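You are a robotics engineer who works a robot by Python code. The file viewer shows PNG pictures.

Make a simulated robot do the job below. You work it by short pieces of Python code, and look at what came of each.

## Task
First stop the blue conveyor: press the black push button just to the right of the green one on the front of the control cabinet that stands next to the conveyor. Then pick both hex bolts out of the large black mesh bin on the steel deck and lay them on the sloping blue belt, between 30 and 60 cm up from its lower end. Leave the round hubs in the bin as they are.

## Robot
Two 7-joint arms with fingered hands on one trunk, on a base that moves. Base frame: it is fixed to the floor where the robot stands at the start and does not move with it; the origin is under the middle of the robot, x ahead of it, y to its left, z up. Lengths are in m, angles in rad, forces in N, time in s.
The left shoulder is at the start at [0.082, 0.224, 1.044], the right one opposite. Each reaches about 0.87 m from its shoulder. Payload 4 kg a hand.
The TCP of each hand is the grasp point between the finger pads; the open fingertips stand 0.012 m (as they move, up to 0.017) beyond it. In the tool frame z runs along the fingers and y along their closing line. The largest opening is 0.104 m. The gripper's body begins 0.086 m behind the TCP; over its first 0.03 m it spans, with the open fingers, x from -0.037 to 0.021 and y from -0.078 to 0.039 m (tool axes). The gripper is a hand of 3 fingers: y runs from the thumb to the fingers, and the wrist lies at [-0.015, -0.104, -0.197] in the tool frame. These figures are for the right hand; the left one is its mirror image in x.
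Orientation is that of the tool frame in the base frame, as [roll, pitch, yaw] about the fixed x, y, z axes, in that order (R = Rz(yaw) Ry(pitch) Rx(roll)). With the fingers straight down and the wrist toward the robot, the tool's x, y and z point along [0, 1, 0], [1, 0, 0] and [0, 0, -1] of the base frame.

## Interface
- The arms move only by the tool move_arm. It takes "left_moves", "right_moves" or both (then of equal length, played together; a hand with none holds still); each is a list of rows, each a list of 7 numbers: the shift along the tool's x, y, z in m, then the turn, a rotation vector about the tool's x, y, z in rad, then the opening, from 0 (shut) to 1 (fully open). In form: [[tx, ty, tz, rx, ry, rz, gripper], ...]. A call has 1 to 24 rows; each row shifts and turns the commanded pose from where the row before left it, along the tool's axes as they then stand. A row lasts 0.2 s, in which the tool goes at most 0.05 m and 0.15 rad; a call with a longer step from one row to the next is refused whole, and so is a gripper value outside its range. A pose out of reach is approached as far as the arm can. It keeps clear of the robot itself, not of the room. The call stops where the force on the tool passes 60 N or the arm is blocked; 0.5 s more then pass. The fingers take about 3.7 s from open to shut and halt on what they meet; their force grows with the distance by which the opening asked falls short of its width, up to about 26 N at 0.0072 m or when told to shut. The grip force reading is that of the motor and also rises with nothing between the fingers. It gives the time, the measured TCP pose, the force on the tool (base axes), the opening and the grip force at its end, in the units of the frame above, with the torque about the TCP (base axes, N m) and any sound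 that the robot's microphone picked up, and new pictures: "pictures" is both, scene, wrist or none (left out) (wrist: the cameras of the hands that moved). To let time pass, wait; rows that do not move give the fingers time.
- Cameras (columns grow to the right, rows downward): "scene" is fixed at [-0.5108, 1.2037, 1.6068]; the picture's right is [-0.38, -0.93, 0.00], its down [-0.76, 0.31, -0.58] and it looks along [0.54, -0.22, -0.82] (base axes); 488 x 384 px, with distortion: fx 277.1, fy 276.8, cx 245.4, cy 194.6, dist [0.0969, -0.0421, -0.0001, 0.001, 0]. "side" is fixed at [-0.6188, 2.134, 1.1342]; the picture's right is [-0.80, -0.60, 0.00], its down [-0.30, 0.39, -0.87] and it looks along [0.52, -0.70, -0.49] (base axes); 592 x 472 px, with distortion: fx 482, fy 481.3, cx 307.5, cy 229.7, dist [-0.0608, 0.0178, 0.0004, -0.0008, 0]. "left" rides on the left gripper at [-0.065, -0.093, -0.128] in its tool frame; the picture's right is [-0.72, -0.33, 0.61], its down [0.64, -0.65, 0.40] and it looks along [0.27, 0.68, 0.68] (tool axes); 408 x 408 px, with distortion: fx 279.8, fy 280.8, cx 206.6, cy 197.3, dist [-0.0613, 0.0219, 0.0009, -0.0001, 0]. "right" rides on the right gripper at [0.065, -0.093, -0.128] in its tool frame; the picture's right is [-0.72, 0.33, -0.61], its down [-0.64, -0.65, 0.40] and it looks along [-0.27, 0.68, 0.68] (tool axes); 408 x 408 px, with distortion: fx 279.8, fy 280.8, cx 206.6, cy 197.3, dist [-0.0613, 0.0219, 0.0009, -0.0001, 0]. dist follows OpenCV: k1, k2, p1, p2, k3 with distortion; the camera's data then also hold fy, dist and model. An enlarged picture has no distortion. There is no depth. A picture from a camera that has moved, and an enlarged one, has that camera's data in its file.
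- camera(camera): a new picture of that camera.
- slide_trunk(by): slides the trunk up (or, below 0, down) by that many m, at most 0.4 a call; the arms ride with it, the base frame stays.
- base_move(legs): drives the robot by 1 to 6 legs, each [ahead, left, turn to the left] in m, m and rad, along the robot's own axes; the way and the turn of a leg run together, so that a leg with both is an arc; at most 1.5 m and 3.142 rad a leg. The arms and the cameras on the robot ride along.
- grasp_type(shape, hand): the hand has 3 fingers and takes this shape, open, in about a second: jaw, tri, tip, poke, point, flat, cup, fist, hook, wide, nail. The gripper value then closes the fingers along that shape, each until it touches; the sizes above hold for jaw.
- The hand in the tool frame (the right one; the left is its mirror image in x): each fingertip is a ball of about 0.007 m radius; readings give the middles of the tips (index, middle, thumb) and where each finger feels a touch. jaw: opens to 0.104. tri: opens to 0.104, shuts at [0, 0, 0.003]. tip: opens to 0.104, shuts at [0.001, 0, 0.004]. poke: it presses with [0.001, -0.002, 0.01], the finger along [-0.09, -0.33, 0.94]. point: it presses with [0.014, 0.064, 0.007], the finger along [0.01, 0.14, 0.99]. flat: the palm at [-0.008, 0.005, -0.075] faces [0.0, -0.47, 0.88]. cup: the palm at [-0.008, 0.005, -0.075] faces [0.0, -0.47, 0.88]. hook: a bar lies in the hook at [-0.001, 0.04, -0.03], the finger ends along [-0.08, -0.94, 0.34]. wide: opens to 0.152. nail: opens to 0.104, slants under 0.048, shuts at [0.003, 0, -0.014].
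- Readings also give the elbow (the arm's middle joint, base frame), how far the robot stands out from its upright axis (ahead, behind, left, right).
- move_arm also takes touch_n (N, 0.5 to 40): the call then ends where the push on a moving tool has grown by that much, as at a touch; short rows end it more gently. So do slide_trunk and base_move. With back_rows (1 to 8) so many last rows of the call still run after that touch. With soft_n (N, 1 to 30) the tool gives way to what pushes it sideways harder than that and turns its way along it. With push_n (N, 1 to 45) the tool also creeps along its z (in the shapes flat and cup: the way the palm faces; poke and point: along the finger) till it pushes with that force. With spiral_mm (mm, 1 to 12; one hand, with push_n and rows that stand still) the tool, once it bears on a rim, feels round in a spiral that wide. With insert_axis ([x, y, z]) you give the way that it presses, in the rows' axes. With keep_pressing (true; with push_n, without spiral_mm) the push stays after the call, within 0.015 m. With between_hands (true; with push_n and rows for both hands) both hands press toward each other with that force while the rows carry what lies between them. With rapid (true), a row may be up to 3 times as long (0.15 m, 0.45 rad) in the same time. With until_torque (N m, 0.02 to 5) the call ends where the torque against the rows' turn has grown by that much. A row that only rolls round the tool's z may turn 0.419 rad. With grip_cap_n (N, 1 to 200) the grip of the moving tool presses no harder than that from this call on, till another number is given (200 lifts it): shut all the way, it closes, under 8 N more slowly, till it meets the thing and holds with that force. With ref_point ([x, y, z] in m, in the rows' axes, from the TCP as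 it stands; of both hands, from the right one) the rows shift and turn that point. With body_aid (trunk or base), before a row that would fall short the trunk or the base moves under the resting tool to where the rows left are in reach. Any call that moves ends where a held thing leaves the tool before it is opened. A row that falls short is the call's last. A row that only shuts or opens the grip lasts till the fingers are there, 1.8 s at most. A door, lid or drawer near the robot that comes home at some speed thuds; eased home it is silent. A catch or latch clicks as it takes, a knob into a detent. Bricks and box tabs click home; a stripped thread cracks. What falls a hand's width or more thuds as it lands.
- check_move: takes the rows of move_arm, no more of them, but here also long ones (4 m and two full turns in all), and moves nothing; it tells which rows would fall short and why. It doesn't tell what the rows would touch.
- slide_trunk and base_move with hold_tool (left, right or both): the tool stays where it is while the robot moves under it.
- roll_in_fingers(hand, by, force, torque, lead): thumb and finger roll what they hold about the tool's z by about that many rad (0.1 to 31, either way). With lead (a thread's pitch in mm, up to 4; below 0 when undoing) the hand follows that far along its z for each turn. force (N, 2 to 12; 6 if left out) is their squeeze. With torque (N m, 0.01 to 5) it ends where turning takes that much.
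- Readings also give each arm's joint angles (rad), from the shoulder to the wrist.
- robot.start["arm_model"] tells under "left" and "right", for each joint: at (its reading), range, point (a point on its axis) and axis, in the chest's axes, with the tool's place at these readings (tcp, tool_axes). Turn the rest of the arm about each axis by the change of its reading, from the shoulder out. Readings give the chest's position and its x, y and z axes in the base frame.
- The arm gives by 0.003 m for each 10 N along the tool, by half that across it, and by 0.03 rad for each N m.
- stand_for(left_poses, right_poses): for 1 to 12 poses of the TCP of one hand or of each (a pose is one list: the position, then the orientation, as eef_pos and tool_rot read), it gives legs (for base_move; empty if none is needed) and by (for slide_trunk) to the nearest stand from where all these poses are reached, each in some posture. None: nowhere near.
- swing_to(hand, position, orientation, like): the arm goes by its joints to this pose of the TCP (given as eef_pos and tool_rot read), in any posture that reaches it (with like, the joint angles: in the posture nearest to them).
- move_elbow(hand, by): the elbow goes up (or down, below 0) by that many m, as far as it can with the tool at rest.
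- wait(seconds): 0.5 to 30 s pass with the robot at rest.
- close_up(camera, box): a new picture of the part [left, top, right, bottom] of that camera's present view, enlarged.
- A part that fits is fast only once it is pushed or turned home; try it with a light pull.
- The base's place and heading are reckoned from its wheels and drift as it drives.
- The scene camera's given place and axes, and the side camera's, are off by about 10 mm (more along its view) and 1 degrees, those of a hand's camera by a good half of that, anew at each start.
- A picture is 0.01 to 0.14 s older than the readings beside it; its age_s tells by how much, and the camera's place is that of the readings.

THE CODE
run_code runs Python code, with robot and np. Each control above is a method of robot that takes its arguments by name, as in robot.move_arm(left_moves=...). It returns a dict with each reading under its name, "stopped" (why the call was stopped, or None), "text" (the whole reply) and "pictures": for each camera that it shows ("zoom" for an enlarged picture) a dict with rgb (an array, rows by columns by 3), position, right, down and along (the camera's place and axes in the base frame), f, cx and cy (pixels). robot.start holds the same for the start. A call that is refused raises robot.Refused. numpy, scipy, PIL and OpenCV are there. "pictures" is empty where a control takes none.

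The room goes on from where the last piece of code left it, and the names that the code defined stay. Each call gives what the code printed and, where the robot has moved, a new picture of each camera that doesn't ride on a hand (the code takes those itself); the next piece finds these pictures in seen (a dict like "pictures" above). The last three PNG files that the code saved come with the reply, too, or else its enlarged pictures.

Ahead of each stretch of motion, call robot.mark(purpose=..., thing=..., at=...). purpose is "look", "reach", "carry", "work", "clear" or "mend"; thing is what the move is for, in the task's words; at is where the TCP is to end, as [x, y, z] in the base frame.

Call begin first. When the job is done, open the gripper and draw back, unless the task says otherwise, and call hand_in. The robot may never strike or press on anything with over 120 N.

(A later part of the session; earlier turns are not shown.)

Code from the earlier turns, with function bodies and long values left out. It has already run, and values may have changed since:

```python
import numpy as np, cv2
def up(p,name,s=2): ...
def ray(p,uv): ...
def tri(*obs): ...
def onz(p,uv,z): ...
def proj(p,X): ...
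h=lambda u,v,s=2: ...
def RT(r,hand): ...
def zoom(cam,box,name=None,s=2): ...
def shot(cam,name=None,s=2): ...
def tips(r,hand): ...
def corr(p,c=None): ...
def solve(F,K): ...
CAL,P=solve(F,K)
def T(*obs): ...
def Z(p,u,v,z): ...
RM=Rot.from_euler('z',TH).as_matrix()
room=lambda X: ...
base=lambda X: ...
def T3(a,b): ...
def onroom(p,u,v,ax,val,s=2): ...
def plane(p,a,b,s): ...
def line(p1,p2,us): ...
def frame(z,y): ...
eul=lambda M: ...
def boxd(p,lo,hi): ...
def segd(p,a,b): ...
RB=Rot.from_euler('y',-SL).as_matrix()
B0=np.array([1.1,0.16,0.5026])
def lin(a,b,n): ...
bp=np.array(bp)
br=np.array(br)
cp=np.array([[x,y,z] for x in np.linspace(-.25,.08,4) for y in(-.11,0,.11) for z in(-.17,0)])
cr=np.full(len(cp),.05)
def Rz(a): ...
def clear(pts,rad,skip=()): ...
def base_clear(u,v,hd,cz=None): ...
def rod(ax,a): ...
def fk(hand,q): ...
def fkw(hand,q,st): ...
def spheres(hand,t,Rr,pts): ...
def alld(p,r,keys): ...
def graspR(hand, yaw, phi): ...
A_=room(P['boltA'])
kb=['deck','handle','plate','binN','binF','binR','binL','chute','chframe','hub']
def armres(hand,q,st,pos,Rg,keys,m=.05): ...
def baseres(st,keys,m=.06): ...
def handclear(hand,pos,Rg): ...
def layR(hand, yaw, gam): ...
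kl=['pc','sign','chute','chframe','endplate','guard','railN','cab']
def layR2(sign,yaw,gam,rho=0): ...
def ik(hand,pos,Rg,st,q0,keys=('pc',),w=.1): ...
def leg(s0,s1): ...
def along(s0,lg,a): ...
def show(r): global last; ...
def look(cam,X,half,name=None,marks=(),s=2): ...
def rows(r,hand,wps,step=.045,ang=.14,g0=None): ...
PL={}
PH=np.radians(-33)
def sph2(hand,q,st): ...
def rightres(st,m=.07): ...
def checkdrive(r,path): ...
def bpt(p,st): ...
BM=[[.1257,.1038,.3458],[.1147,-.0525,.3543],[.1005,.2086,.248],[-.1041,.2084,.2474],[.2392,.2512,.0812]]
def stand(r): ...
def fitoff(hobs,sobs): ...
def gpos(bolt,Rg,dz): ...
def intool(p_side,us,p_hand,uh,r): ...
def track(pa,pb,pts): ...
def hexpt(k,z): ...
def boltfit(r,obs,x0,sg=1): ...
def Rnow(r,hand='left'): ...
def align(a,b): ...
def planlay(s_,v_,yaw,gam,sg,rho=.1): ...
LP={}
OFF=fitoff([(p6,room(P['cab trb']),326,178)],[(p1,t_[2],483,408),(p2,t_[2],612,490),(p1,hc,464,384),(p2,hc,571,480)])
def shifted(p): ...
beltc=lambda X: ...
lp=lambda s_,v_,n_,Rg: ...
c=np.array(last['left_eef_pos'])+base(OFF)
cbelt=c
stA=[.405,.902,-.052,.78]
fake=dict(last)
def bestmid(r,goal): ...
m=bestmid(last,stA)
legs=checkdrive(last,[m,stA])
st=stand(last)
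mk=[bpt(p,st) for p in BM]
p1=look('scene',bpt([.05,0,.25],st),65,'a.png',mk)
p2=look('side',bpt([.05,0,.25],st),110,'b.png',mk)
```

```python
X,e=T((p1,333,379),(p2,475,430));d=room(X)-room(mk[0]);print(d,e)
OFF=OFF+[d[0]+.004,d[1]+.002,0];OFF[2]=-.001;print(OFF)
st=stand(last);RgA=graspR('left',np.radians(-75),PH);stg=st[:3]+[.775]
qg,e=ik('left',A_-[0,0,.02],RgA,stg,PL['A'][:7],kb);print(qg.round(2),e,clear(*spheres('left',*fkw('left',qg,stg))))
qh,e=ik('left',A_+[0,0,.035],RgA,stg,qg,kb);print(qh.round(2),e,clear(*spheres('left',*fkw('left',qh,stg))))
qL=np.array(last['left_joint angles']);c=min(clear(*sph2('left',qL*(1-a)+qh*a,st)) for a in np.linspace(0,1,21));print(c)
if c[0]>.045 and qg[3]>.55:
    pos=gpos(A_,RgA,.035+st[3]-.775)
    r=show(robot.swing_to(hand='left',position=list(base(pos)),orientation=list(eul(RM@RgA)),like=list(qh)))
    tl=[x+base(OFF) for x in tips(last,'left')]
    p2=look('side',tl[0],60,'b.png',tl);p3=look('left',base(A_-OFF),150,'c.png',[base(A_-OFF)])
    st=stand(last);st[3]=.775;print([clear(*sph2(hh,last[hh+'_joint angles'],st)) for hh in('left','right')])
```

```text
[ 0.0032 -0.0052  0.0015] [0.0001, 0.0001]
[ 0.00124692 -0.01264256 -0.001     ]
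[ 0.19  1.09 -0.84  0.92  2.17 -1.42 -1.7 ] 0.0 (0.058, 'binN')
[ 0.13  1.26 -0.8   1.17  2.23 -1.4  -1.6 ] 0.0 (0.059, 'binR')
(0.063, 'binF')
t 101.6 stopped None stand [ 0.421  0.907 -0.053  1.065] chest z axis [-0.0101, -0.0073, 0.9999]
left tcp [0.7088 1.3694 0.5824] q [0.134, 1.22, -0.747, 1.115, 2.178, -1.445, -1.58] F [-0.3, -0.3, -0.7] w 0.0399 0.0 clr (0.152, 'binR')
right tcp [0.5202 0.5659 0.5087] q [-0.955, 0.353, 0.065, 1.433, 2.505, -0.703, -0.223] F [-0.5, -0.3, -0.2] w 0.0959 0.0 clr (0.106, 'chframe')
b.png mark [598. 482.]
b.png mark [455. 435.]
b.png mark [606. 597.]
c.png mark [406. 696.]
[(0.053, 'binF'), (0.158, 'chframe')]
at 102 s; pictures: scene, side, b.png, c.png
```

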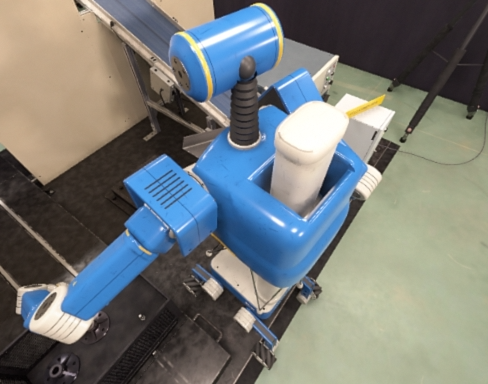

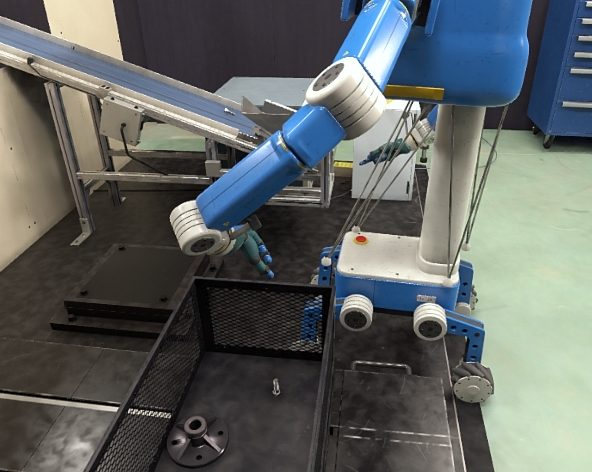

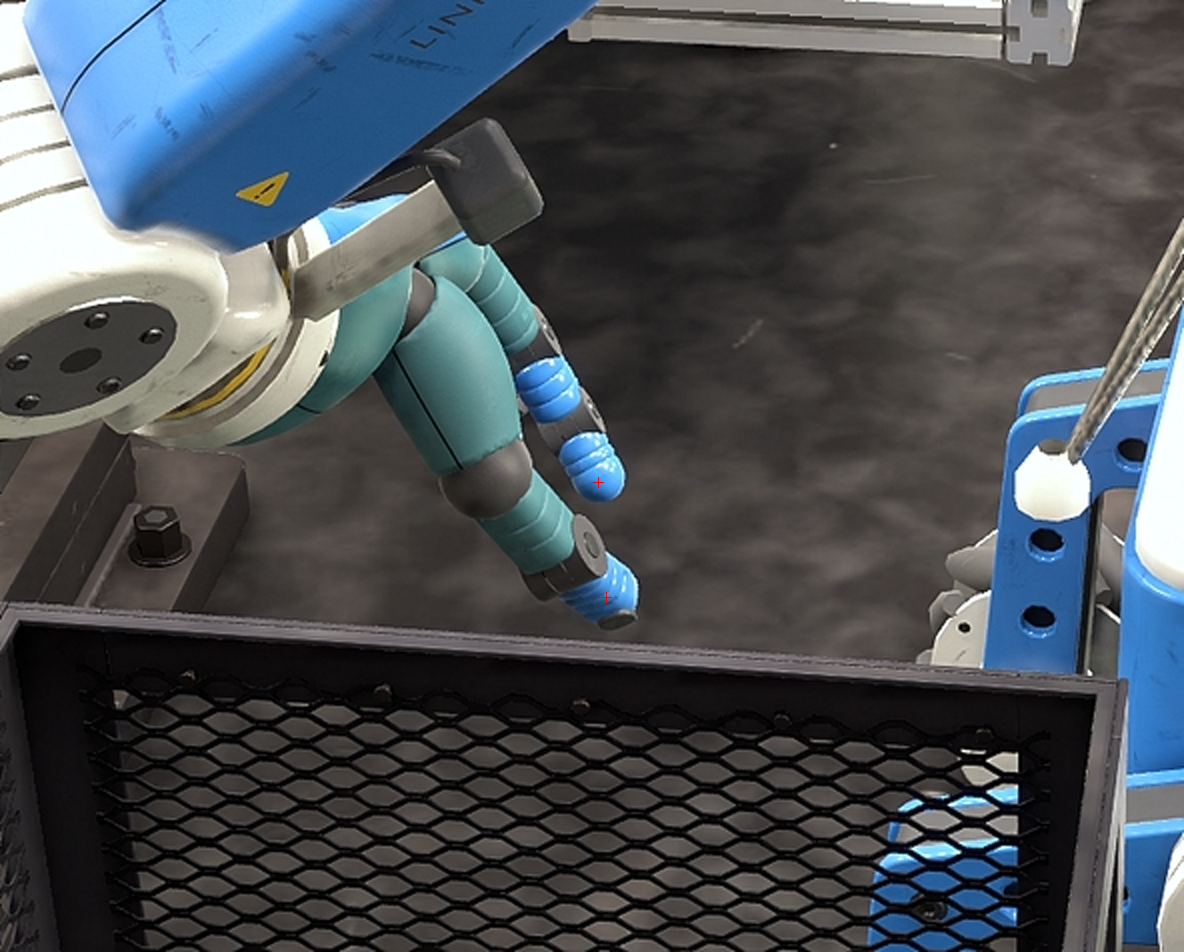

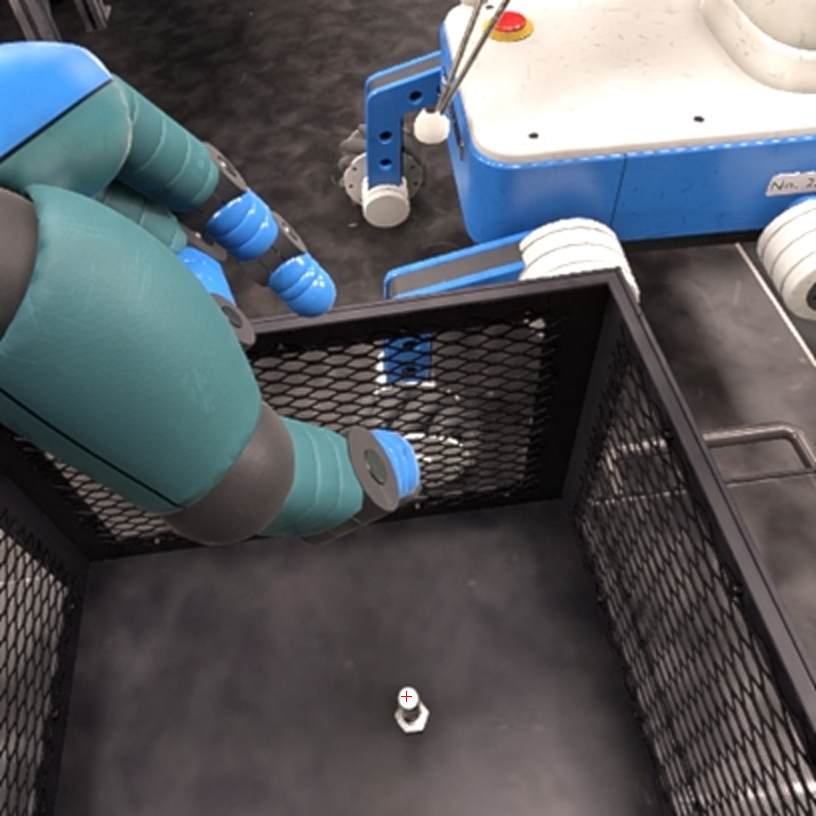

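```python
r=show(robot.slide_trunk(by=-.3))
tl=[x+base(OFF) for x in tips(last,'left')];print(r['left_fingertips'])
p2=look('side',base(A_),35,'b.png',tl);p3=look('left',base(A_-OFF),75,'c.png',[base(A_-OFF)]+tips(last,'left'))
```

```text
t 105.9 stopped None stand [ 0.421  0.907 -0.053  0.765] chest z axis [-0.01, -0.0074, 0.9999]
left tcp [0.7088 1.3707 0.2834] q [0.124, 1.225, -0.745, 1.124, 2.18, -1.442, -1.58] F [-0.2, -0.1, -0.5] w 0.0399 0.1 clr (0.056, 'binF')
right tcp [0.5205 0.5679 0.21  ] q [-0.958, 0.349, 0.068, 1.429, 2.505, -0.712, -0.227] F [0.5, -0.1, -0.6] w 0.0959 0.0 clr (0.171, 'chframe')
[[-0.0008, 0.0265, 0.0038], [0.0097, -0.0037, -0.0473], [0.0, -0.0282, 0.0021]]
b.png mark [588. 277.]
b.png mark [382. 270.]
b.png mark [604. 506.]
c.png mark [411. 405.]
c.png mark [324. 144.]
c.png mark [ 10. 243.]
c.png mark [471. 508.]
at 106 s; pictures: scene, side, b.png, c.png
```

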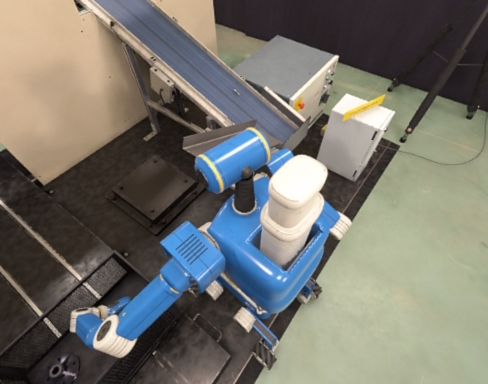

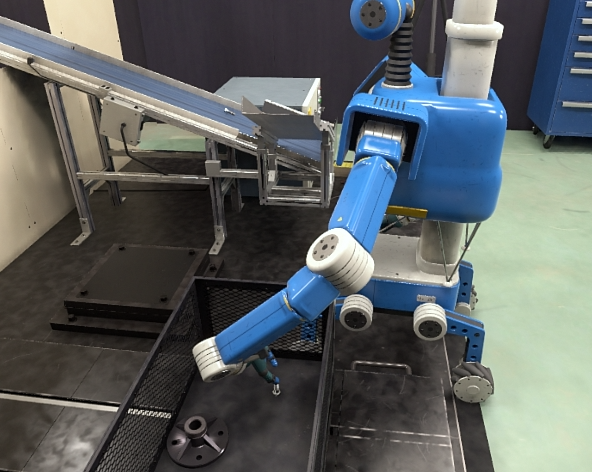

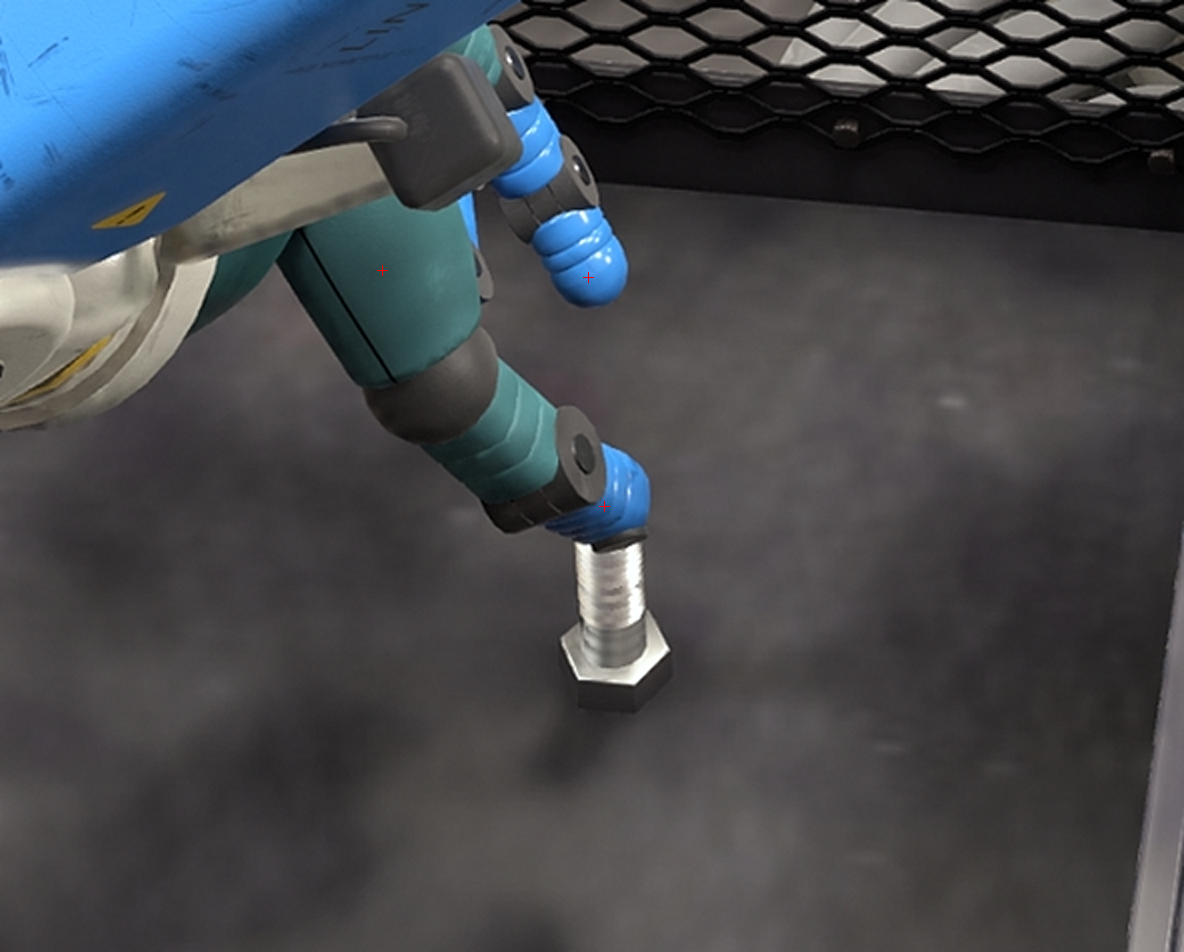

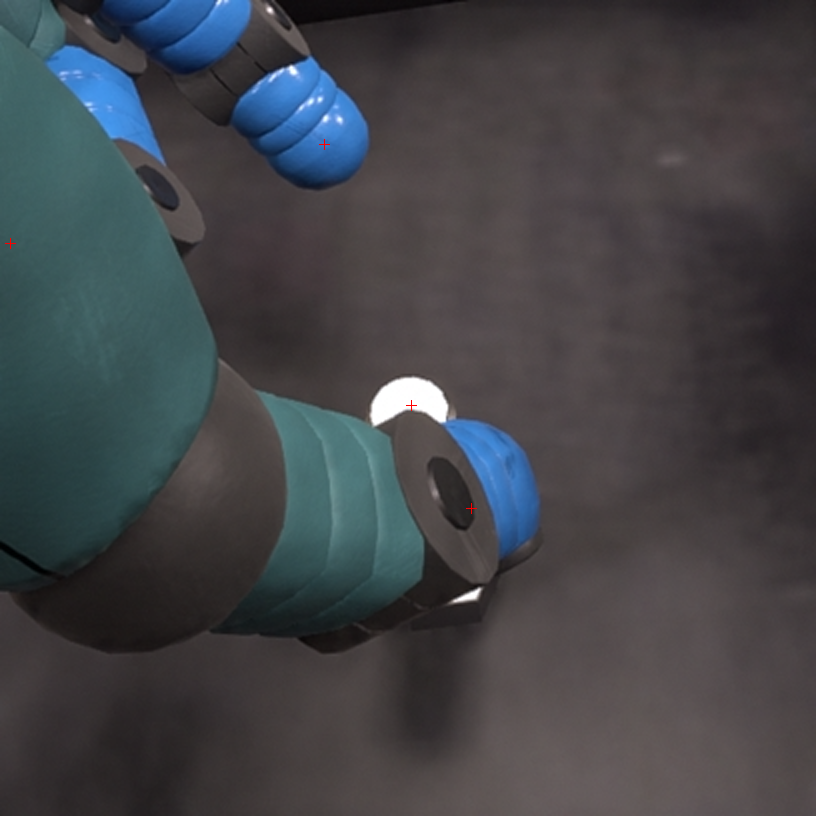

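```python
A2=onroom(p3,410,412,2,.2545-OFF[2])+OFF;print(A2)
g=gpos(A2,RgA,-.022)
r=show(robot.move_arm(left_moves=rows(last,'left',[(g,RgA,.25,5)],g0=.38)))
print(r['left_fingertips'],r.get('left_touch'))
p3=look('left',base(A2-OFF-[0,0,.02]),75,'c.png',[base(A2-OFF),base(A2-OFF-[0,0,.04])]+tips(last,'left'));p2=look('side',base(A_),35,'b.png')
print('bolt in tool',Rnow(last).T@(A2-OFF-[0,0,.022]-room(last['left_eef_pos'])))
```

```text
[0.70784692 1.35785744 0.2545    ]
t 107.4 stopped None stand [ 0.421  0.907 -0.053  0.765] chest z axis [-0.0099, -0.0073, 0.9999]
left tcp [0.7086 1.3706 0.2354] q [0.194, 1.07, -0.782, 0.887, 2.112, -1.48, -1.679] F [0.5, 1.0, -1.6] w 0.0251 0.0 clr (0.052, 'binN')
right tcp [0.5207 0.568  0.2096] q [-0.956, 0.349, 0.068, 1.428, 2.505, -0.712, -0.227] F [-0.1, 0.4, 0.1] w 0.0959 0.1 clr (0.17, 'chframe')
[[-0.0006, 0.0197, 0.0042], [0.0094, -0.0043, -0.0488], [0.0003, -0.0211, 0.0028]] None
c.png mark [393. 303.]
c.png mark [427. 500.]
c.png mark [367. 301.]
c.png mark [ 26. 356.]
c.png mark [473. 572.]
bolt in tool [-0.00060104 -0.00041105  0.00266267]
at 107 s; pictures: scene, side, c.png, b.png
```

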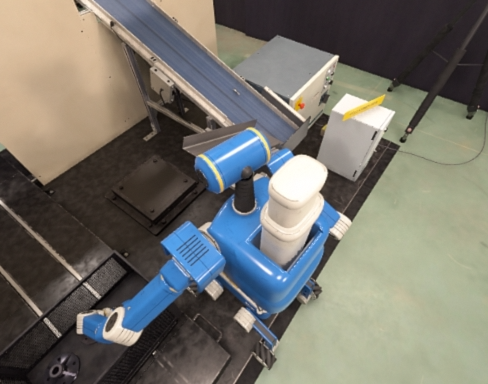

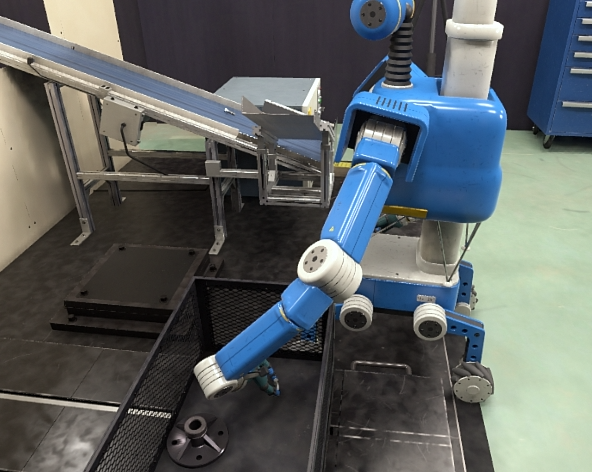

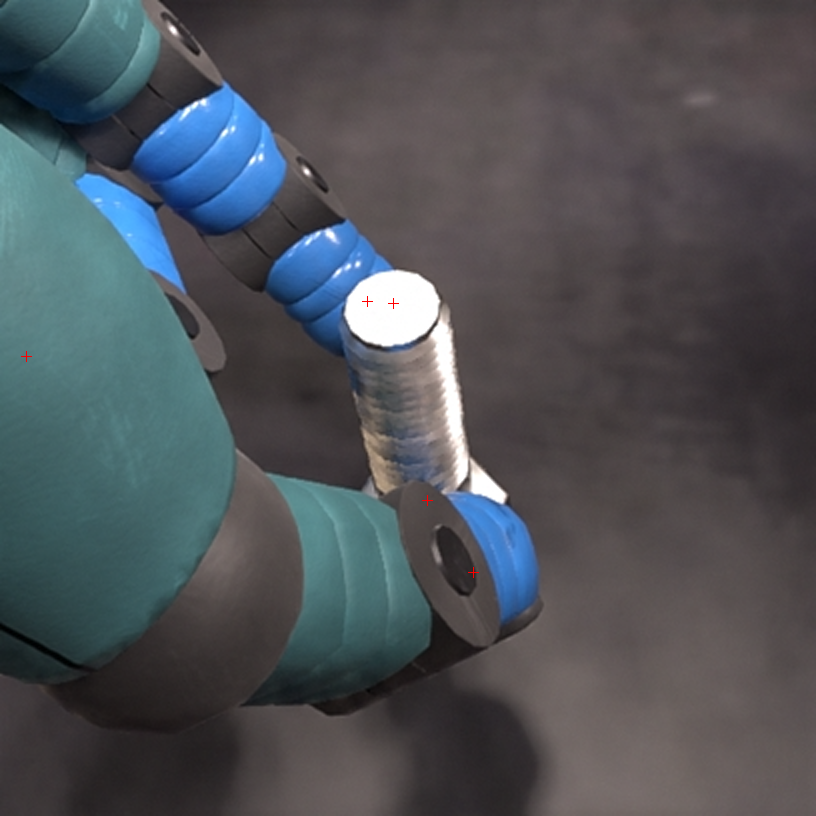

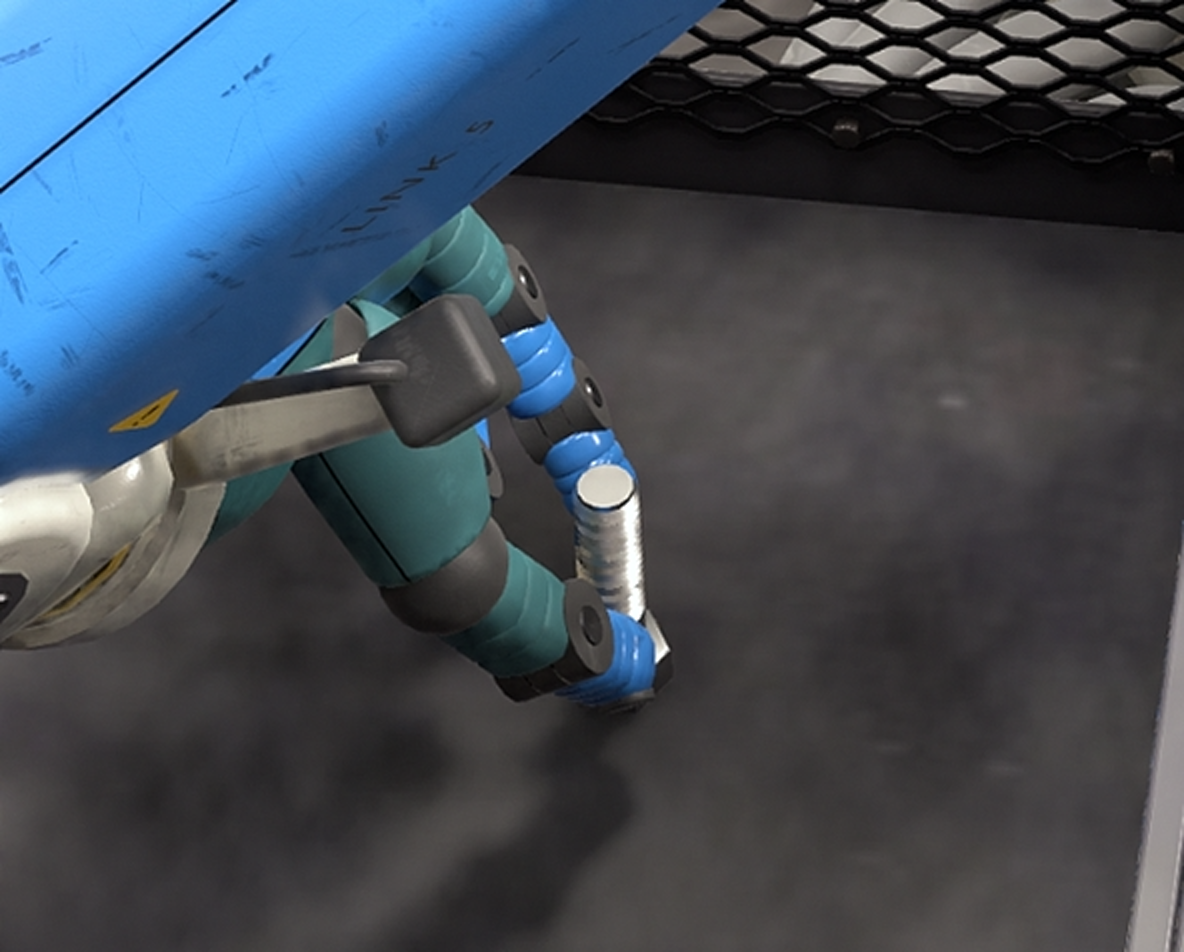

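```python
rw=[[0,0,0,0,0,0,.19],[0,0,0,0,0,0,.14],[0,0,0,0,0,0,0],[0,0,0,0,0,0,0],[0,0,0,0,0,0,0]]
r=show(robot.move_arm(left_moves=rw,grip_cap_n=8));print(r['left_fingertips'],r.get('left_touch'))
p4=zoom('left',[140,160,290,310],'a.png')
x,pos,Rg=planlay(.06,.0,-3,50,1)
if r['left_grip_width']>.006:
    robot.mark(purpose='carry',thing='second hex bolt, to the blue belt',at=[float(v) for v in base(pos-OFF)])
    tcp=room(last['left_eef_pos'])
    r=show(robot.move_arm(left_moves=rows(last,'left',[(tcp+[0,0,.02],None,0,2),(tcp+[0,0,.055],None,0,2)],g0=0)));print(r['left_fingertips'],r.get('left_touch'))
    p5=zoom('left',[140,160,290,310],'c.png')
```

```text
t 109.9 stopped None stand [ 0.421  0.907 -0.053  0.765] chest z axis [-0.0099, -0.0075, 0.9999]
left tcp [0.7086 1.3705 0.2357] q [0.194, 1.07, -0.782, 0.89, 2.112, -1.478, -1.679] F [0.7, 0.5, 1.5] w 0.0102 7.9 clr (0.052, 'binN')
right tcp [0.5199 0.5673 0.2109] q [-0.956, 0.347, 0.068, 1.428, 2.505, -0.712, -0.227] F [-0.1, -0.2, 0.1] w 0.0959 0.0 clr (0.17, 'chframe')
[[-0.0008, 0.0102, 0.0041], [0.0091, -0.0037, -0.0558], [0.0001, -0.0124, 0.002]] [[-0.0009, 0.0064, 0.0034], None, [-0.0003, -0.006, 0.003]]
0.06 0.0 -3 50 0.13 [ 0.8   1.59 -2.01  1.27  2.07  0.6  -1.12] [ 0.27  0.25 -1.16  0.92] (0.043, 'railN') (0.08, 'pc')
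t 111.2 stopped None stand [ 0.421  0.907 -0.053  0.765] chest z axis [-0.0099, -0.0071, 0.9999]
left tcp [0.7099 1.3716 0.2913] q [0.112, 1.229, -0.71, 1.14, 2.161, -1.464, -1.562] F [-0.2, -0.4, -0.1] w 0.0101 8.0 clr (0.054, 'binF')
right tcp [0.52   0.5674 0.2109] q [-0.956, 0.347, 0.068, 1.428, 2.505, -0.712, -0.227] F [0.5, 0.2, -0.1] w 0.0959 0.0 clr (0.17, 'chframe')
[[-0.0008, 0.0102, 0.0041], [0.0075, -0.0018, -0.0588], [0.0001, -0.0124, 0.002]] [[-0.0008, 0.006, 0.0034], None, [0.0001, -0.0053, 0.0032]]
at 111 s; pictures: scene, side, a.png, c.png
```

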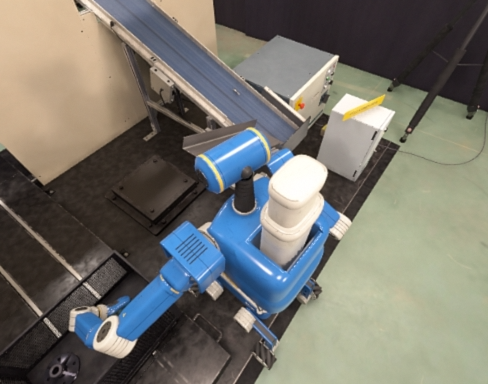

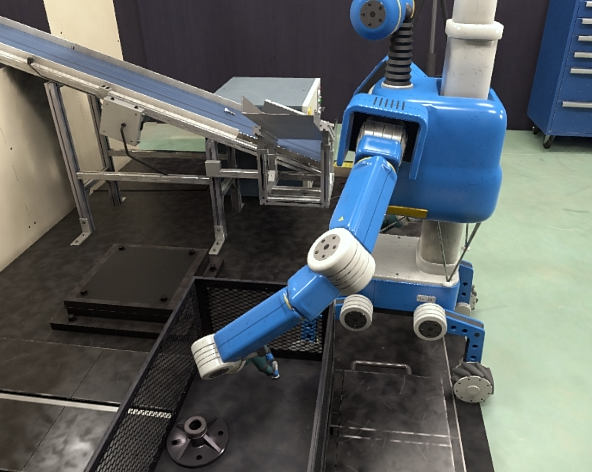

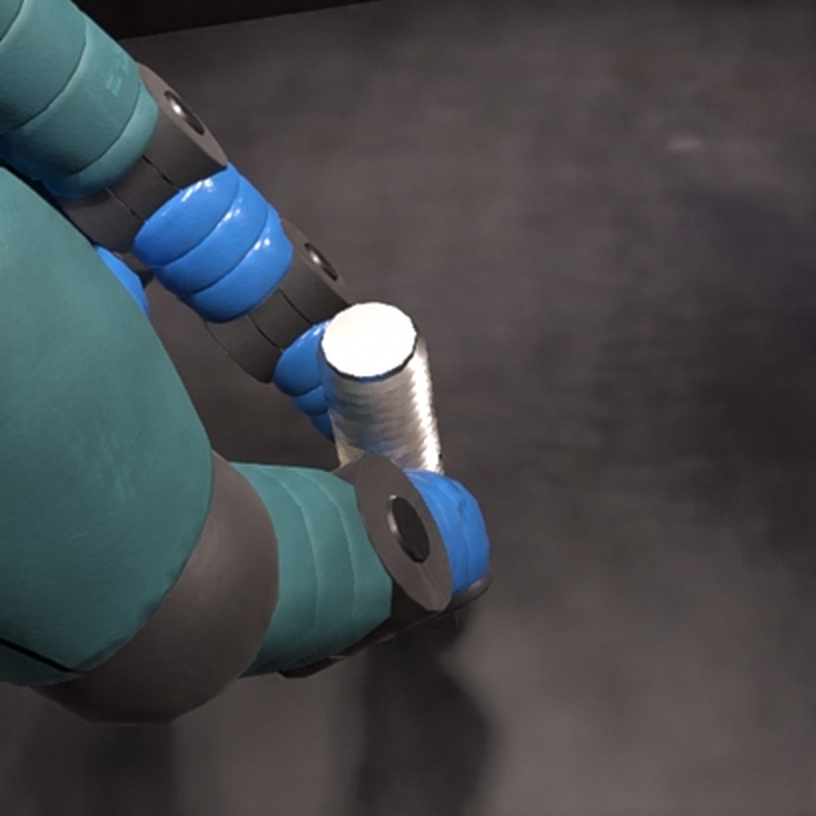

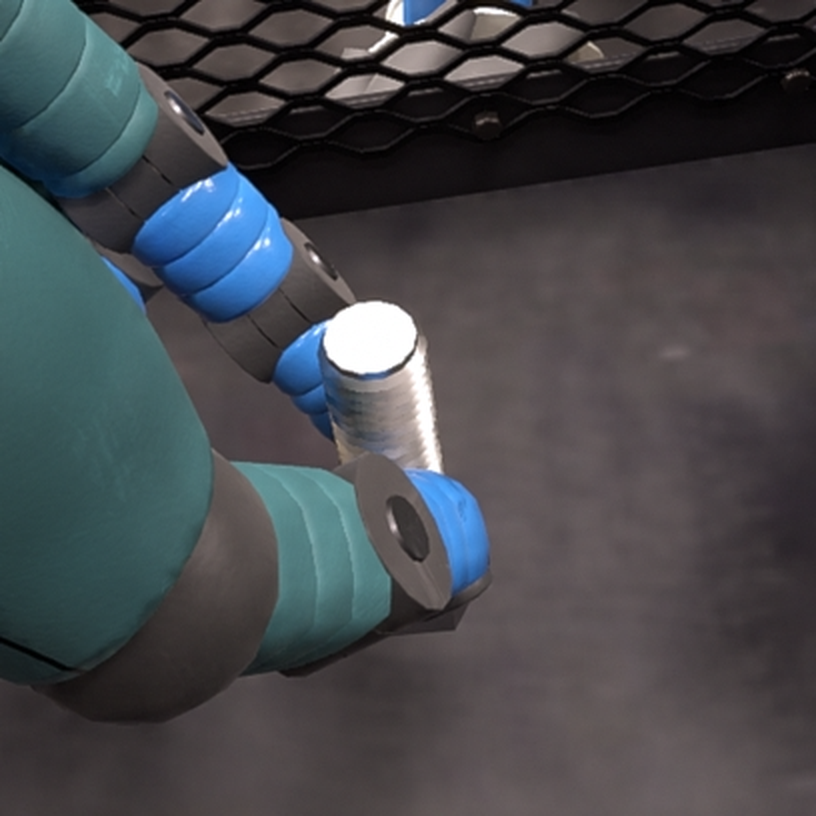

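```python
r=show(robot.slide_trunk(by=.31));print(r['left_fingertips'],r.get('left_touch'))
p6=zoom('left',[140,160,290,310],'c.png')
stL=[.275,.3,-1.05,.915]
Rg=layR2(-1,np.radians(-2),np.radians(48),.1);pos=B0+RB@[.06,-.003,.013]
ql,e=ik('left',pos,Rg,stL,LP[1,1][0][:7],kl);p,r_=spheres('left',*fkw('left',ql,stL));print(ql.round(2),e,clear(p,r_,skip=['belt']),base_clear(*stL))
qpl,e=ik('left',pos+[0,0,.02],Rg,stL,ql,['pc']);print(qpl.round(2),e)
st=stand(last);qL=np.array(last['left_joint angles'])
print(min(clear(*sph2('left',qL*(1-a)+qpl*a,st)) for a in np.linspace(0,1,21)),[fkw('left',qL*(1-a)+qpl*a,st)[0][2].round(3) for a in np.linspace(0,1,9)])
fake=dict(last);fake['left_joint angles']=qpl
m=bestmid(fake,stL);checkdrive(fake,[m,stL])
```

```text
t 115.4 stopped None stand [ 0.421  0.907 -0.053  1.074] chest z axis [-0.01, -0.0072, 0.9999]
left tcp [0.7089 1.3701 0.5993] q [0.138, 1.232, -0.744, 1.129, 2.18, -1.461, -1.567] F [-0.2, 1.1, -1.3] w 0.0101 7.8 clr (0.167, 'binR')
right tcp [0.5189 0.5671 0.5186] q [-0.955, 0.351, 0.063, 1.433, 2.506, -0.703, -0.225] F [0.2, 0.5, 0.8] w 0.0959 0.1 clr (0.106, 'chframe')
[[-0.0008, 0.0102, 0.0041], [0.0075, -0.0018, -0.0588], [0.0001, -0.0124, 0.002]] [[-0.0006, 0.0059, 0.004], None, [-0.0003, -0.0059, 0.0026]]
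[ 1.14  1.37 -2.26  1.25  2.36  0.59 -1.35] 0.0001 (0.044, 'chframe') (0.074, 'pc')
[ 1.16  1.43 -2.22  1.31  2.37  0.55 -1.42] 0.0
(0.082, 'binF') [np.float64(0.595), np.float64(0.57), np.float64(0.554), np.float64(0.549), np.float64(0.556), np.float64(0.577), np.float64(0.611), np.float64(0.657), np.float64(0.714)]
(np.float64(0.0688485819429125), [0.33, 0.7, -0.6])
[-0.02  -0.228 -0.547] (0.069, 'chframe') [(0.18, 'chute'), (0.065, 'chframe')]
[ 0.259 -0.314 -0.45 ] (0.07, 'chframe') [(0.078, 'chute'), (0.25, 'pc')]
at 115 s; pictures: scene, side, c.png
```

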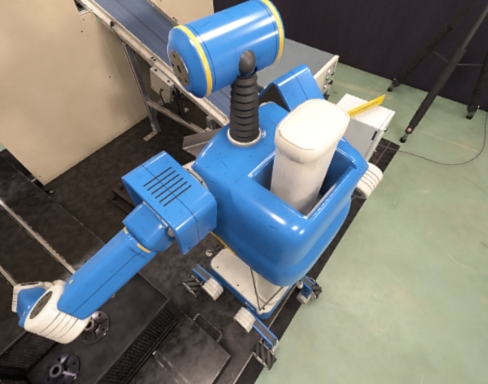

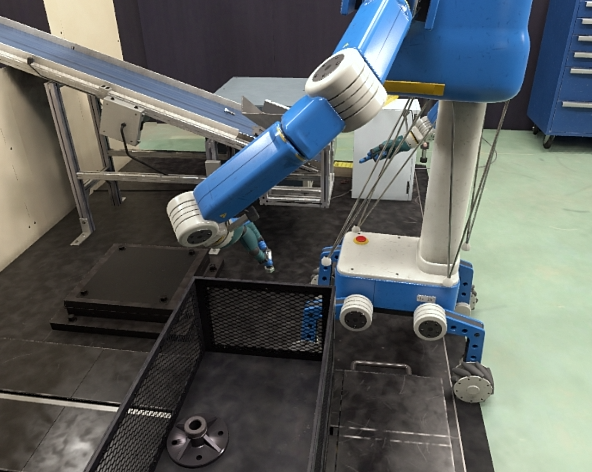

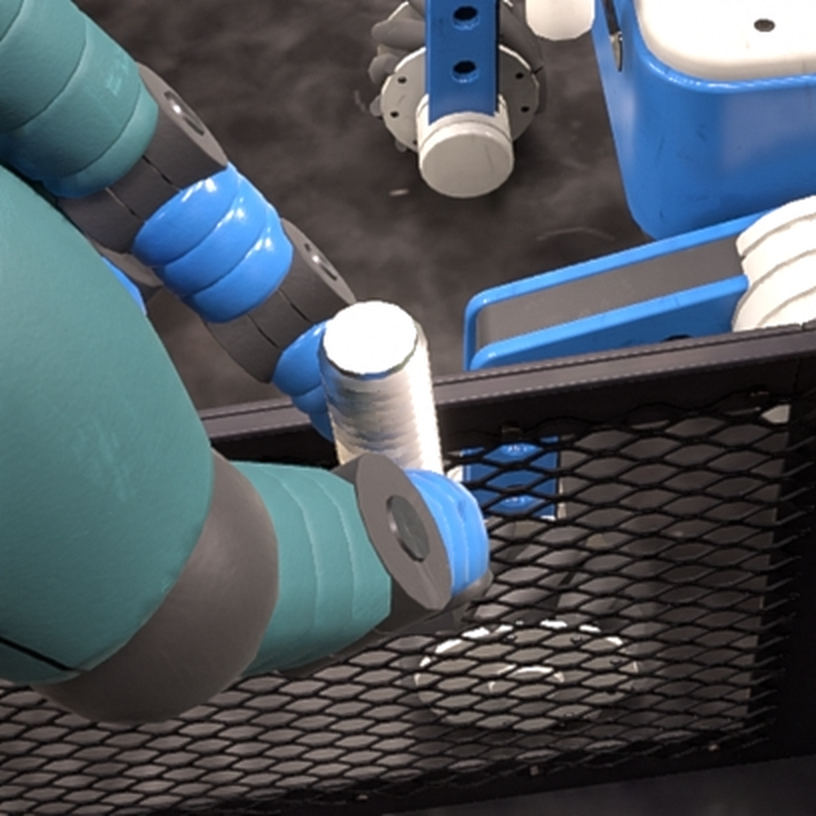

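```python
t,Rr,_=fkw('left',qpl,st)
r=show(robot.swing_to(hand='left',position=list(base(t-OFF)),orientation=list(eul(RM@Rr)),like=list(qpl)));print(r['left_fingertips'],r.get('left_touch'))
if r['stopped'] is None and r.get('left_touch') and np.abs(np.array(r['left_joint angles'])-qpl).max()<.25:
    legs=checkdrive(last,[[.32,.7,-.56],stL])
    r=show(robot.base_move(legs=legs));print(r['left_fingertips'],r.get('left_touch'))
tl=[x+base(OFF) for x in tips(last,'left')];c=tl[0]-[0,0,.06]
p1=look('scene',c,35,'a.png',tl);p2=look('side',c,45,'b.png',tl);p6=shot('left','c.png')
```

```text
t 119.9 stopped None stand [ 0.421  0.907 -0.053  1.073] chest z axis [-0.0098, -0.007, 0.9999]
left tcp [1.0157 1.5791 0.7151] q [1.122, 1.403, -2.164, 1.26, 2.375, 0.52, -1.428] F [0.1, -0.8, -0.5] w 0.0101 7.8 clr (0.247, 'binF')
right tcp [0.519  0.5681 0.5197] q [-0.958, 0.353, 0.065, 1.44, 2.506, -0.702, -0.223] F [-0.3, 0.4, 0.0] w 0.0959 0.1 clr (0.105, 'chframe')
[[-0.0008, 0.0102, 0.0041], [0.0075, -0.0018, -0.0588], [0.0001, -0.0124, 0.002]] [[-0.0011, 0.0064, 0.0046], None, [0.0007, -0.0057, 0.0035]]
[-0.034 -0.23  -0.507] (0.074, 'handle') [(0.191, 'chute'), (0.064, 'chframe')]
[ 0.26  -0.313 -0.49 ] (0.074, 'pc') [(0.074, 'chute'), (0.246, 'pc')]
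t 124.4 stopped None stand [ 0.271  0.299 -1.061  1.072] chest z axis [-0.0127, -0.011, 0.9999]
left tcp [1.1425 0.1532 0.7152] q [1.079, 1.396, -2.14, 1.213, 2.292, 0.51, -1.332] F [0.1, -0.1, 0.4] w 0.0101 8.0 clr (0.106, 'chframe')
right tcp [0.0218 0.0394 0.5205] q [-0.983, 0.337, 0.066, 1.471, 2.501, -0.695, -0.241] F [-0.6, -0.8, 0.2] w 0.0959 0.1 clr (0.312, 'pc')
[[-0.0008, 0.0102, 0.0041], [0.0075, -0.0018, -0.0588], [-0.0003, -0.0108, 0.0019]] [[-0.0005, 0.0066, 0.0044], None, [0.0001, -0.0065, 0.0028]]
a.png mark [492. 280.]
a.png mark [556. 249.]
a.png mark [469. 292.]
b.png mark [585. 335.]
b.png mark [695. 244.]
b.png mark [574. 337.]
at 124 s; pictures: scene, side, a.png, b.png, c.png
```

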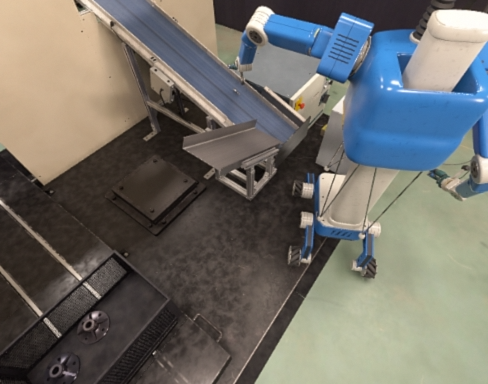

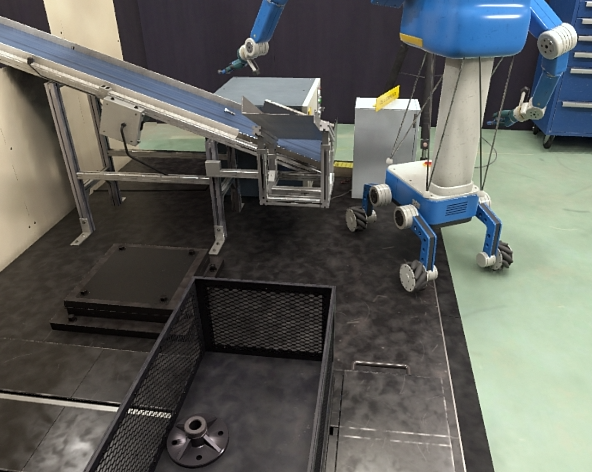

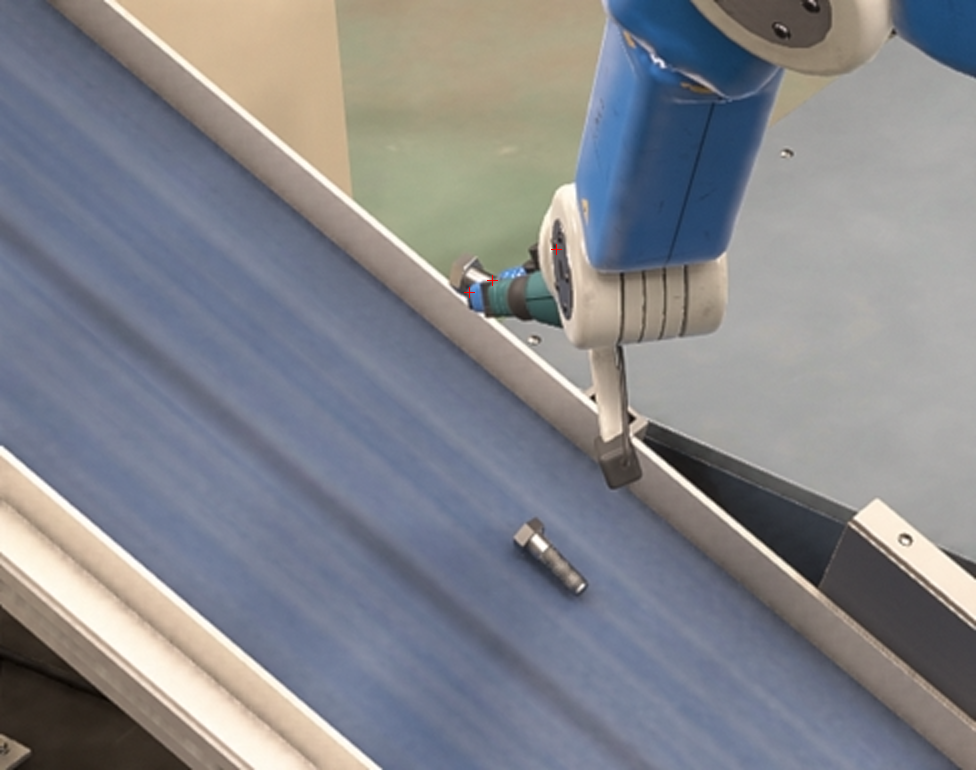

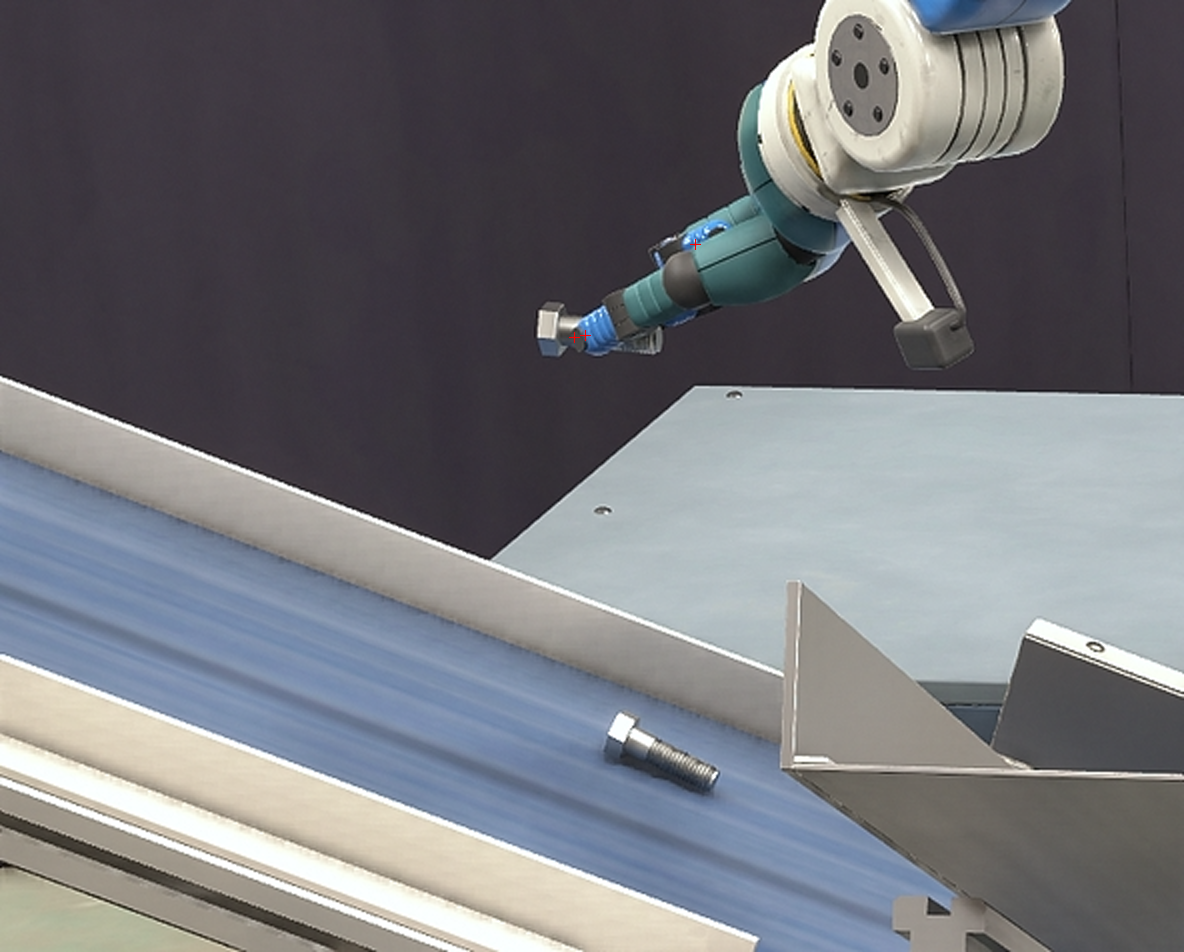

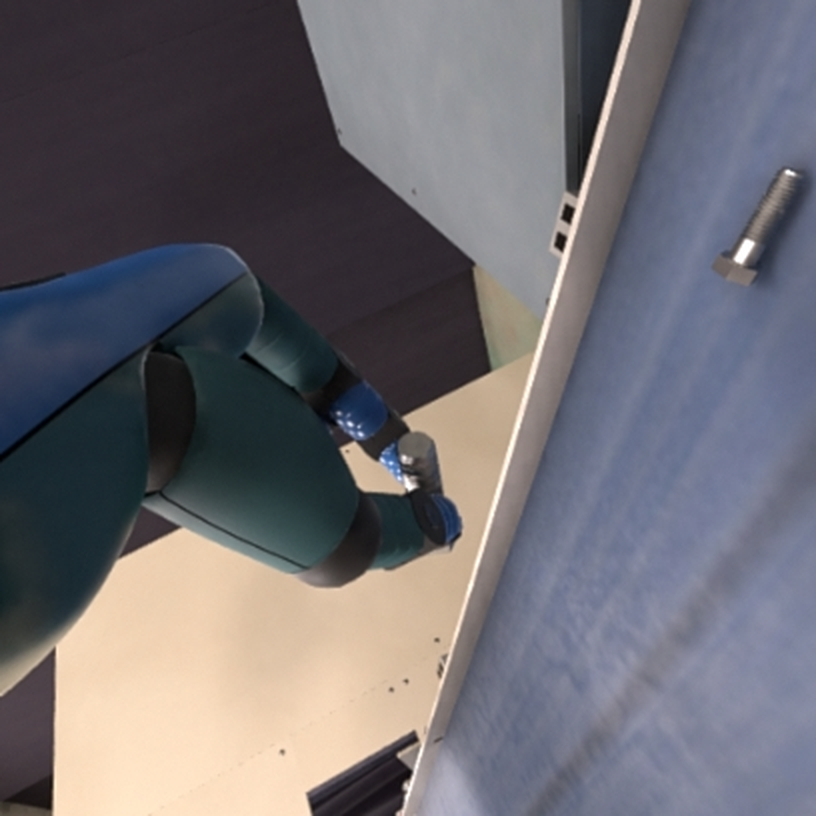

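```python
t_=tips(last,'left');Rm,t=RT(last,'left')
hc=t+Rm@(np.array([0,0,.003])+.021*np.array([.53,0,.848]))
b1=room(T((p1,581,589),(p2,714,780))[0]);print(beltc(b1))
OFF=fitoff([(p6,room(P['cab trb']),341,147),(p6,b1,791,175)],[(p1,t_[2],481,298),(p2,t_[2],591,336),(p1,hc,466,275),(p2,hc,551,329)])
print('tcp',room(t)+OFF,beltc(room(t)+OFF-[0,0,.15]))
st=stand(last);st[3]-=.15;print([clear(*sph2(hh,last[hh+'_joint angles'],st),skip=['belt']) for hh in('left','right')])
q,e=ik('left',lp(.055,-.002,.009,Rg)+OFF,Rg,st,last['left_joint angles'],['pc']);p,r_=spheres('left',*fkw('left',q,st));print(q.round(2),e,clear(p,r_,skip=['belt']),clear(p[-1:],r_[-1:]))
```

```text
[ 0.0219 -0.0579  0.0102]
[-0.0104 -0.0107  0.0004] [-2.9 -5.8  0.2  0.9  1.4  0.1  3.8 -0.6 -1.  -0.2  1.7 -0.5  0.1]
tcp [1.13211691 0.1424751  0.71563181] [ 0.0514 -0.0175  0.0486]
[(0.05, 'chframe'), (0.289, 'pc')]
[ 1.03  1.36 -2.14  1.17  2.3   0.55 -1.32] 0.0 (0.036, 'chframe') (0.047, 'railN')
at 124 s; pictures: none, as the robot has not moved
```

```python
robot.mark(purpose='carry',thing='second hex bolt, to the blue belt',at=[float(v) for v in base(lp(.052,-.003,.012,Rg))])
r=show(robot.slide_trunk(by=-.15))
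Rg=layR2(-1,np.radians(-2),np.radians(46),.08)
rw=rows(last,'left',[(lp(.052,-.003,.024,Rg),Rg,0,4),(lp(.052,-.003,.008,Rg),Rg,0,7)],g0=0)
ck=robot.check_move(left_moves=rw)['text'];print(ck)
if 'every row is in reach' in ck:
    r=show(robot.move_arm(left_moves=rw,touch_n=3));print(r['left_fingertips'],r.get('left_touch'))
print([beltc(room(x)+OFF) for x in tips(last,'left')])
c=np.array(last['left_eef_pos'])+base(OFF)
p2=look('side',c,25,'b.png');p1=look('scene',c,25,'a.png');p6=zoom('left',[140,160,290,310],'c.png')
```

```text
t 126.8 stopped None stand [ 0.259  0.301 -1.061  0.923] chest z axis [-0.0123, -0.0109, 0.9999]
left tcp [1.1427 0.1535 0.5666] q [1.086, 1.401, -2.142, 1.229, 2.307, 0.515, -1.353] F [-0.7, -0.4, -0.9] w 0.0091 8.0 clr (0.035, 'belt')
right tcp [0.0216 0.0398 0.3711] q [-0.984, 0.339, 0.072, 1.47, 2.499, -0.7, -0.236] F [-0.1, -0.1, 0.3] w 0.0959 0.1 clr (0.325, 'pc')
every row is in reach
left fingertips at the last pose, as now bent (base frame): [[0.925, 0.711, 0.524], [0.875, 0.694, 0.561], [0.913, 0.73, 0.526]]
t 129.7 stopped stopped in row 10 (left hand): the force on the tool changed by as much as was asked; the commanded pose now lies on the row's line, as far along as the tool got stand [ 0.259  0.301 -1.061  0.923] chest z axis [-0.0126, -0.011, 0.9999]
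left tcp [1.1508 0.1678 0.534 ] q [0.967, 1.316, -2.119, 1.1, 2.244, 0.595, -1.244] F [-0.9, 0.0, 0.5] w 0.0082 7.2 clr (0.002, 'belt')
right tcp [0.0221 0.0398 0.3706] q [-0.983, 0.339, 0.072, 1.47, 2.498, -0.698, -0.236] F [0.9, 0.1, 0.1] w 0.0959 0.0 clr (0.325, 'pc')
[[-0.0008, 0.0102, 0.0041], [0.0075, -0.0018, -0.0588], [-0.0011, -0.0115, 0.0027]] [[-0.0016, 0.0045, 0.0037], None, [-0.0011, -0.0054, 0.0031]]
[array([ 0.0507, -0.0129,  0.0121]), array([ 0.0131, -0.0039,  0.0638]), array([0.0502, 0.0087, 0.0148])]
at 130 s; pictures: scene, side, b.png, a.png, c.png
```

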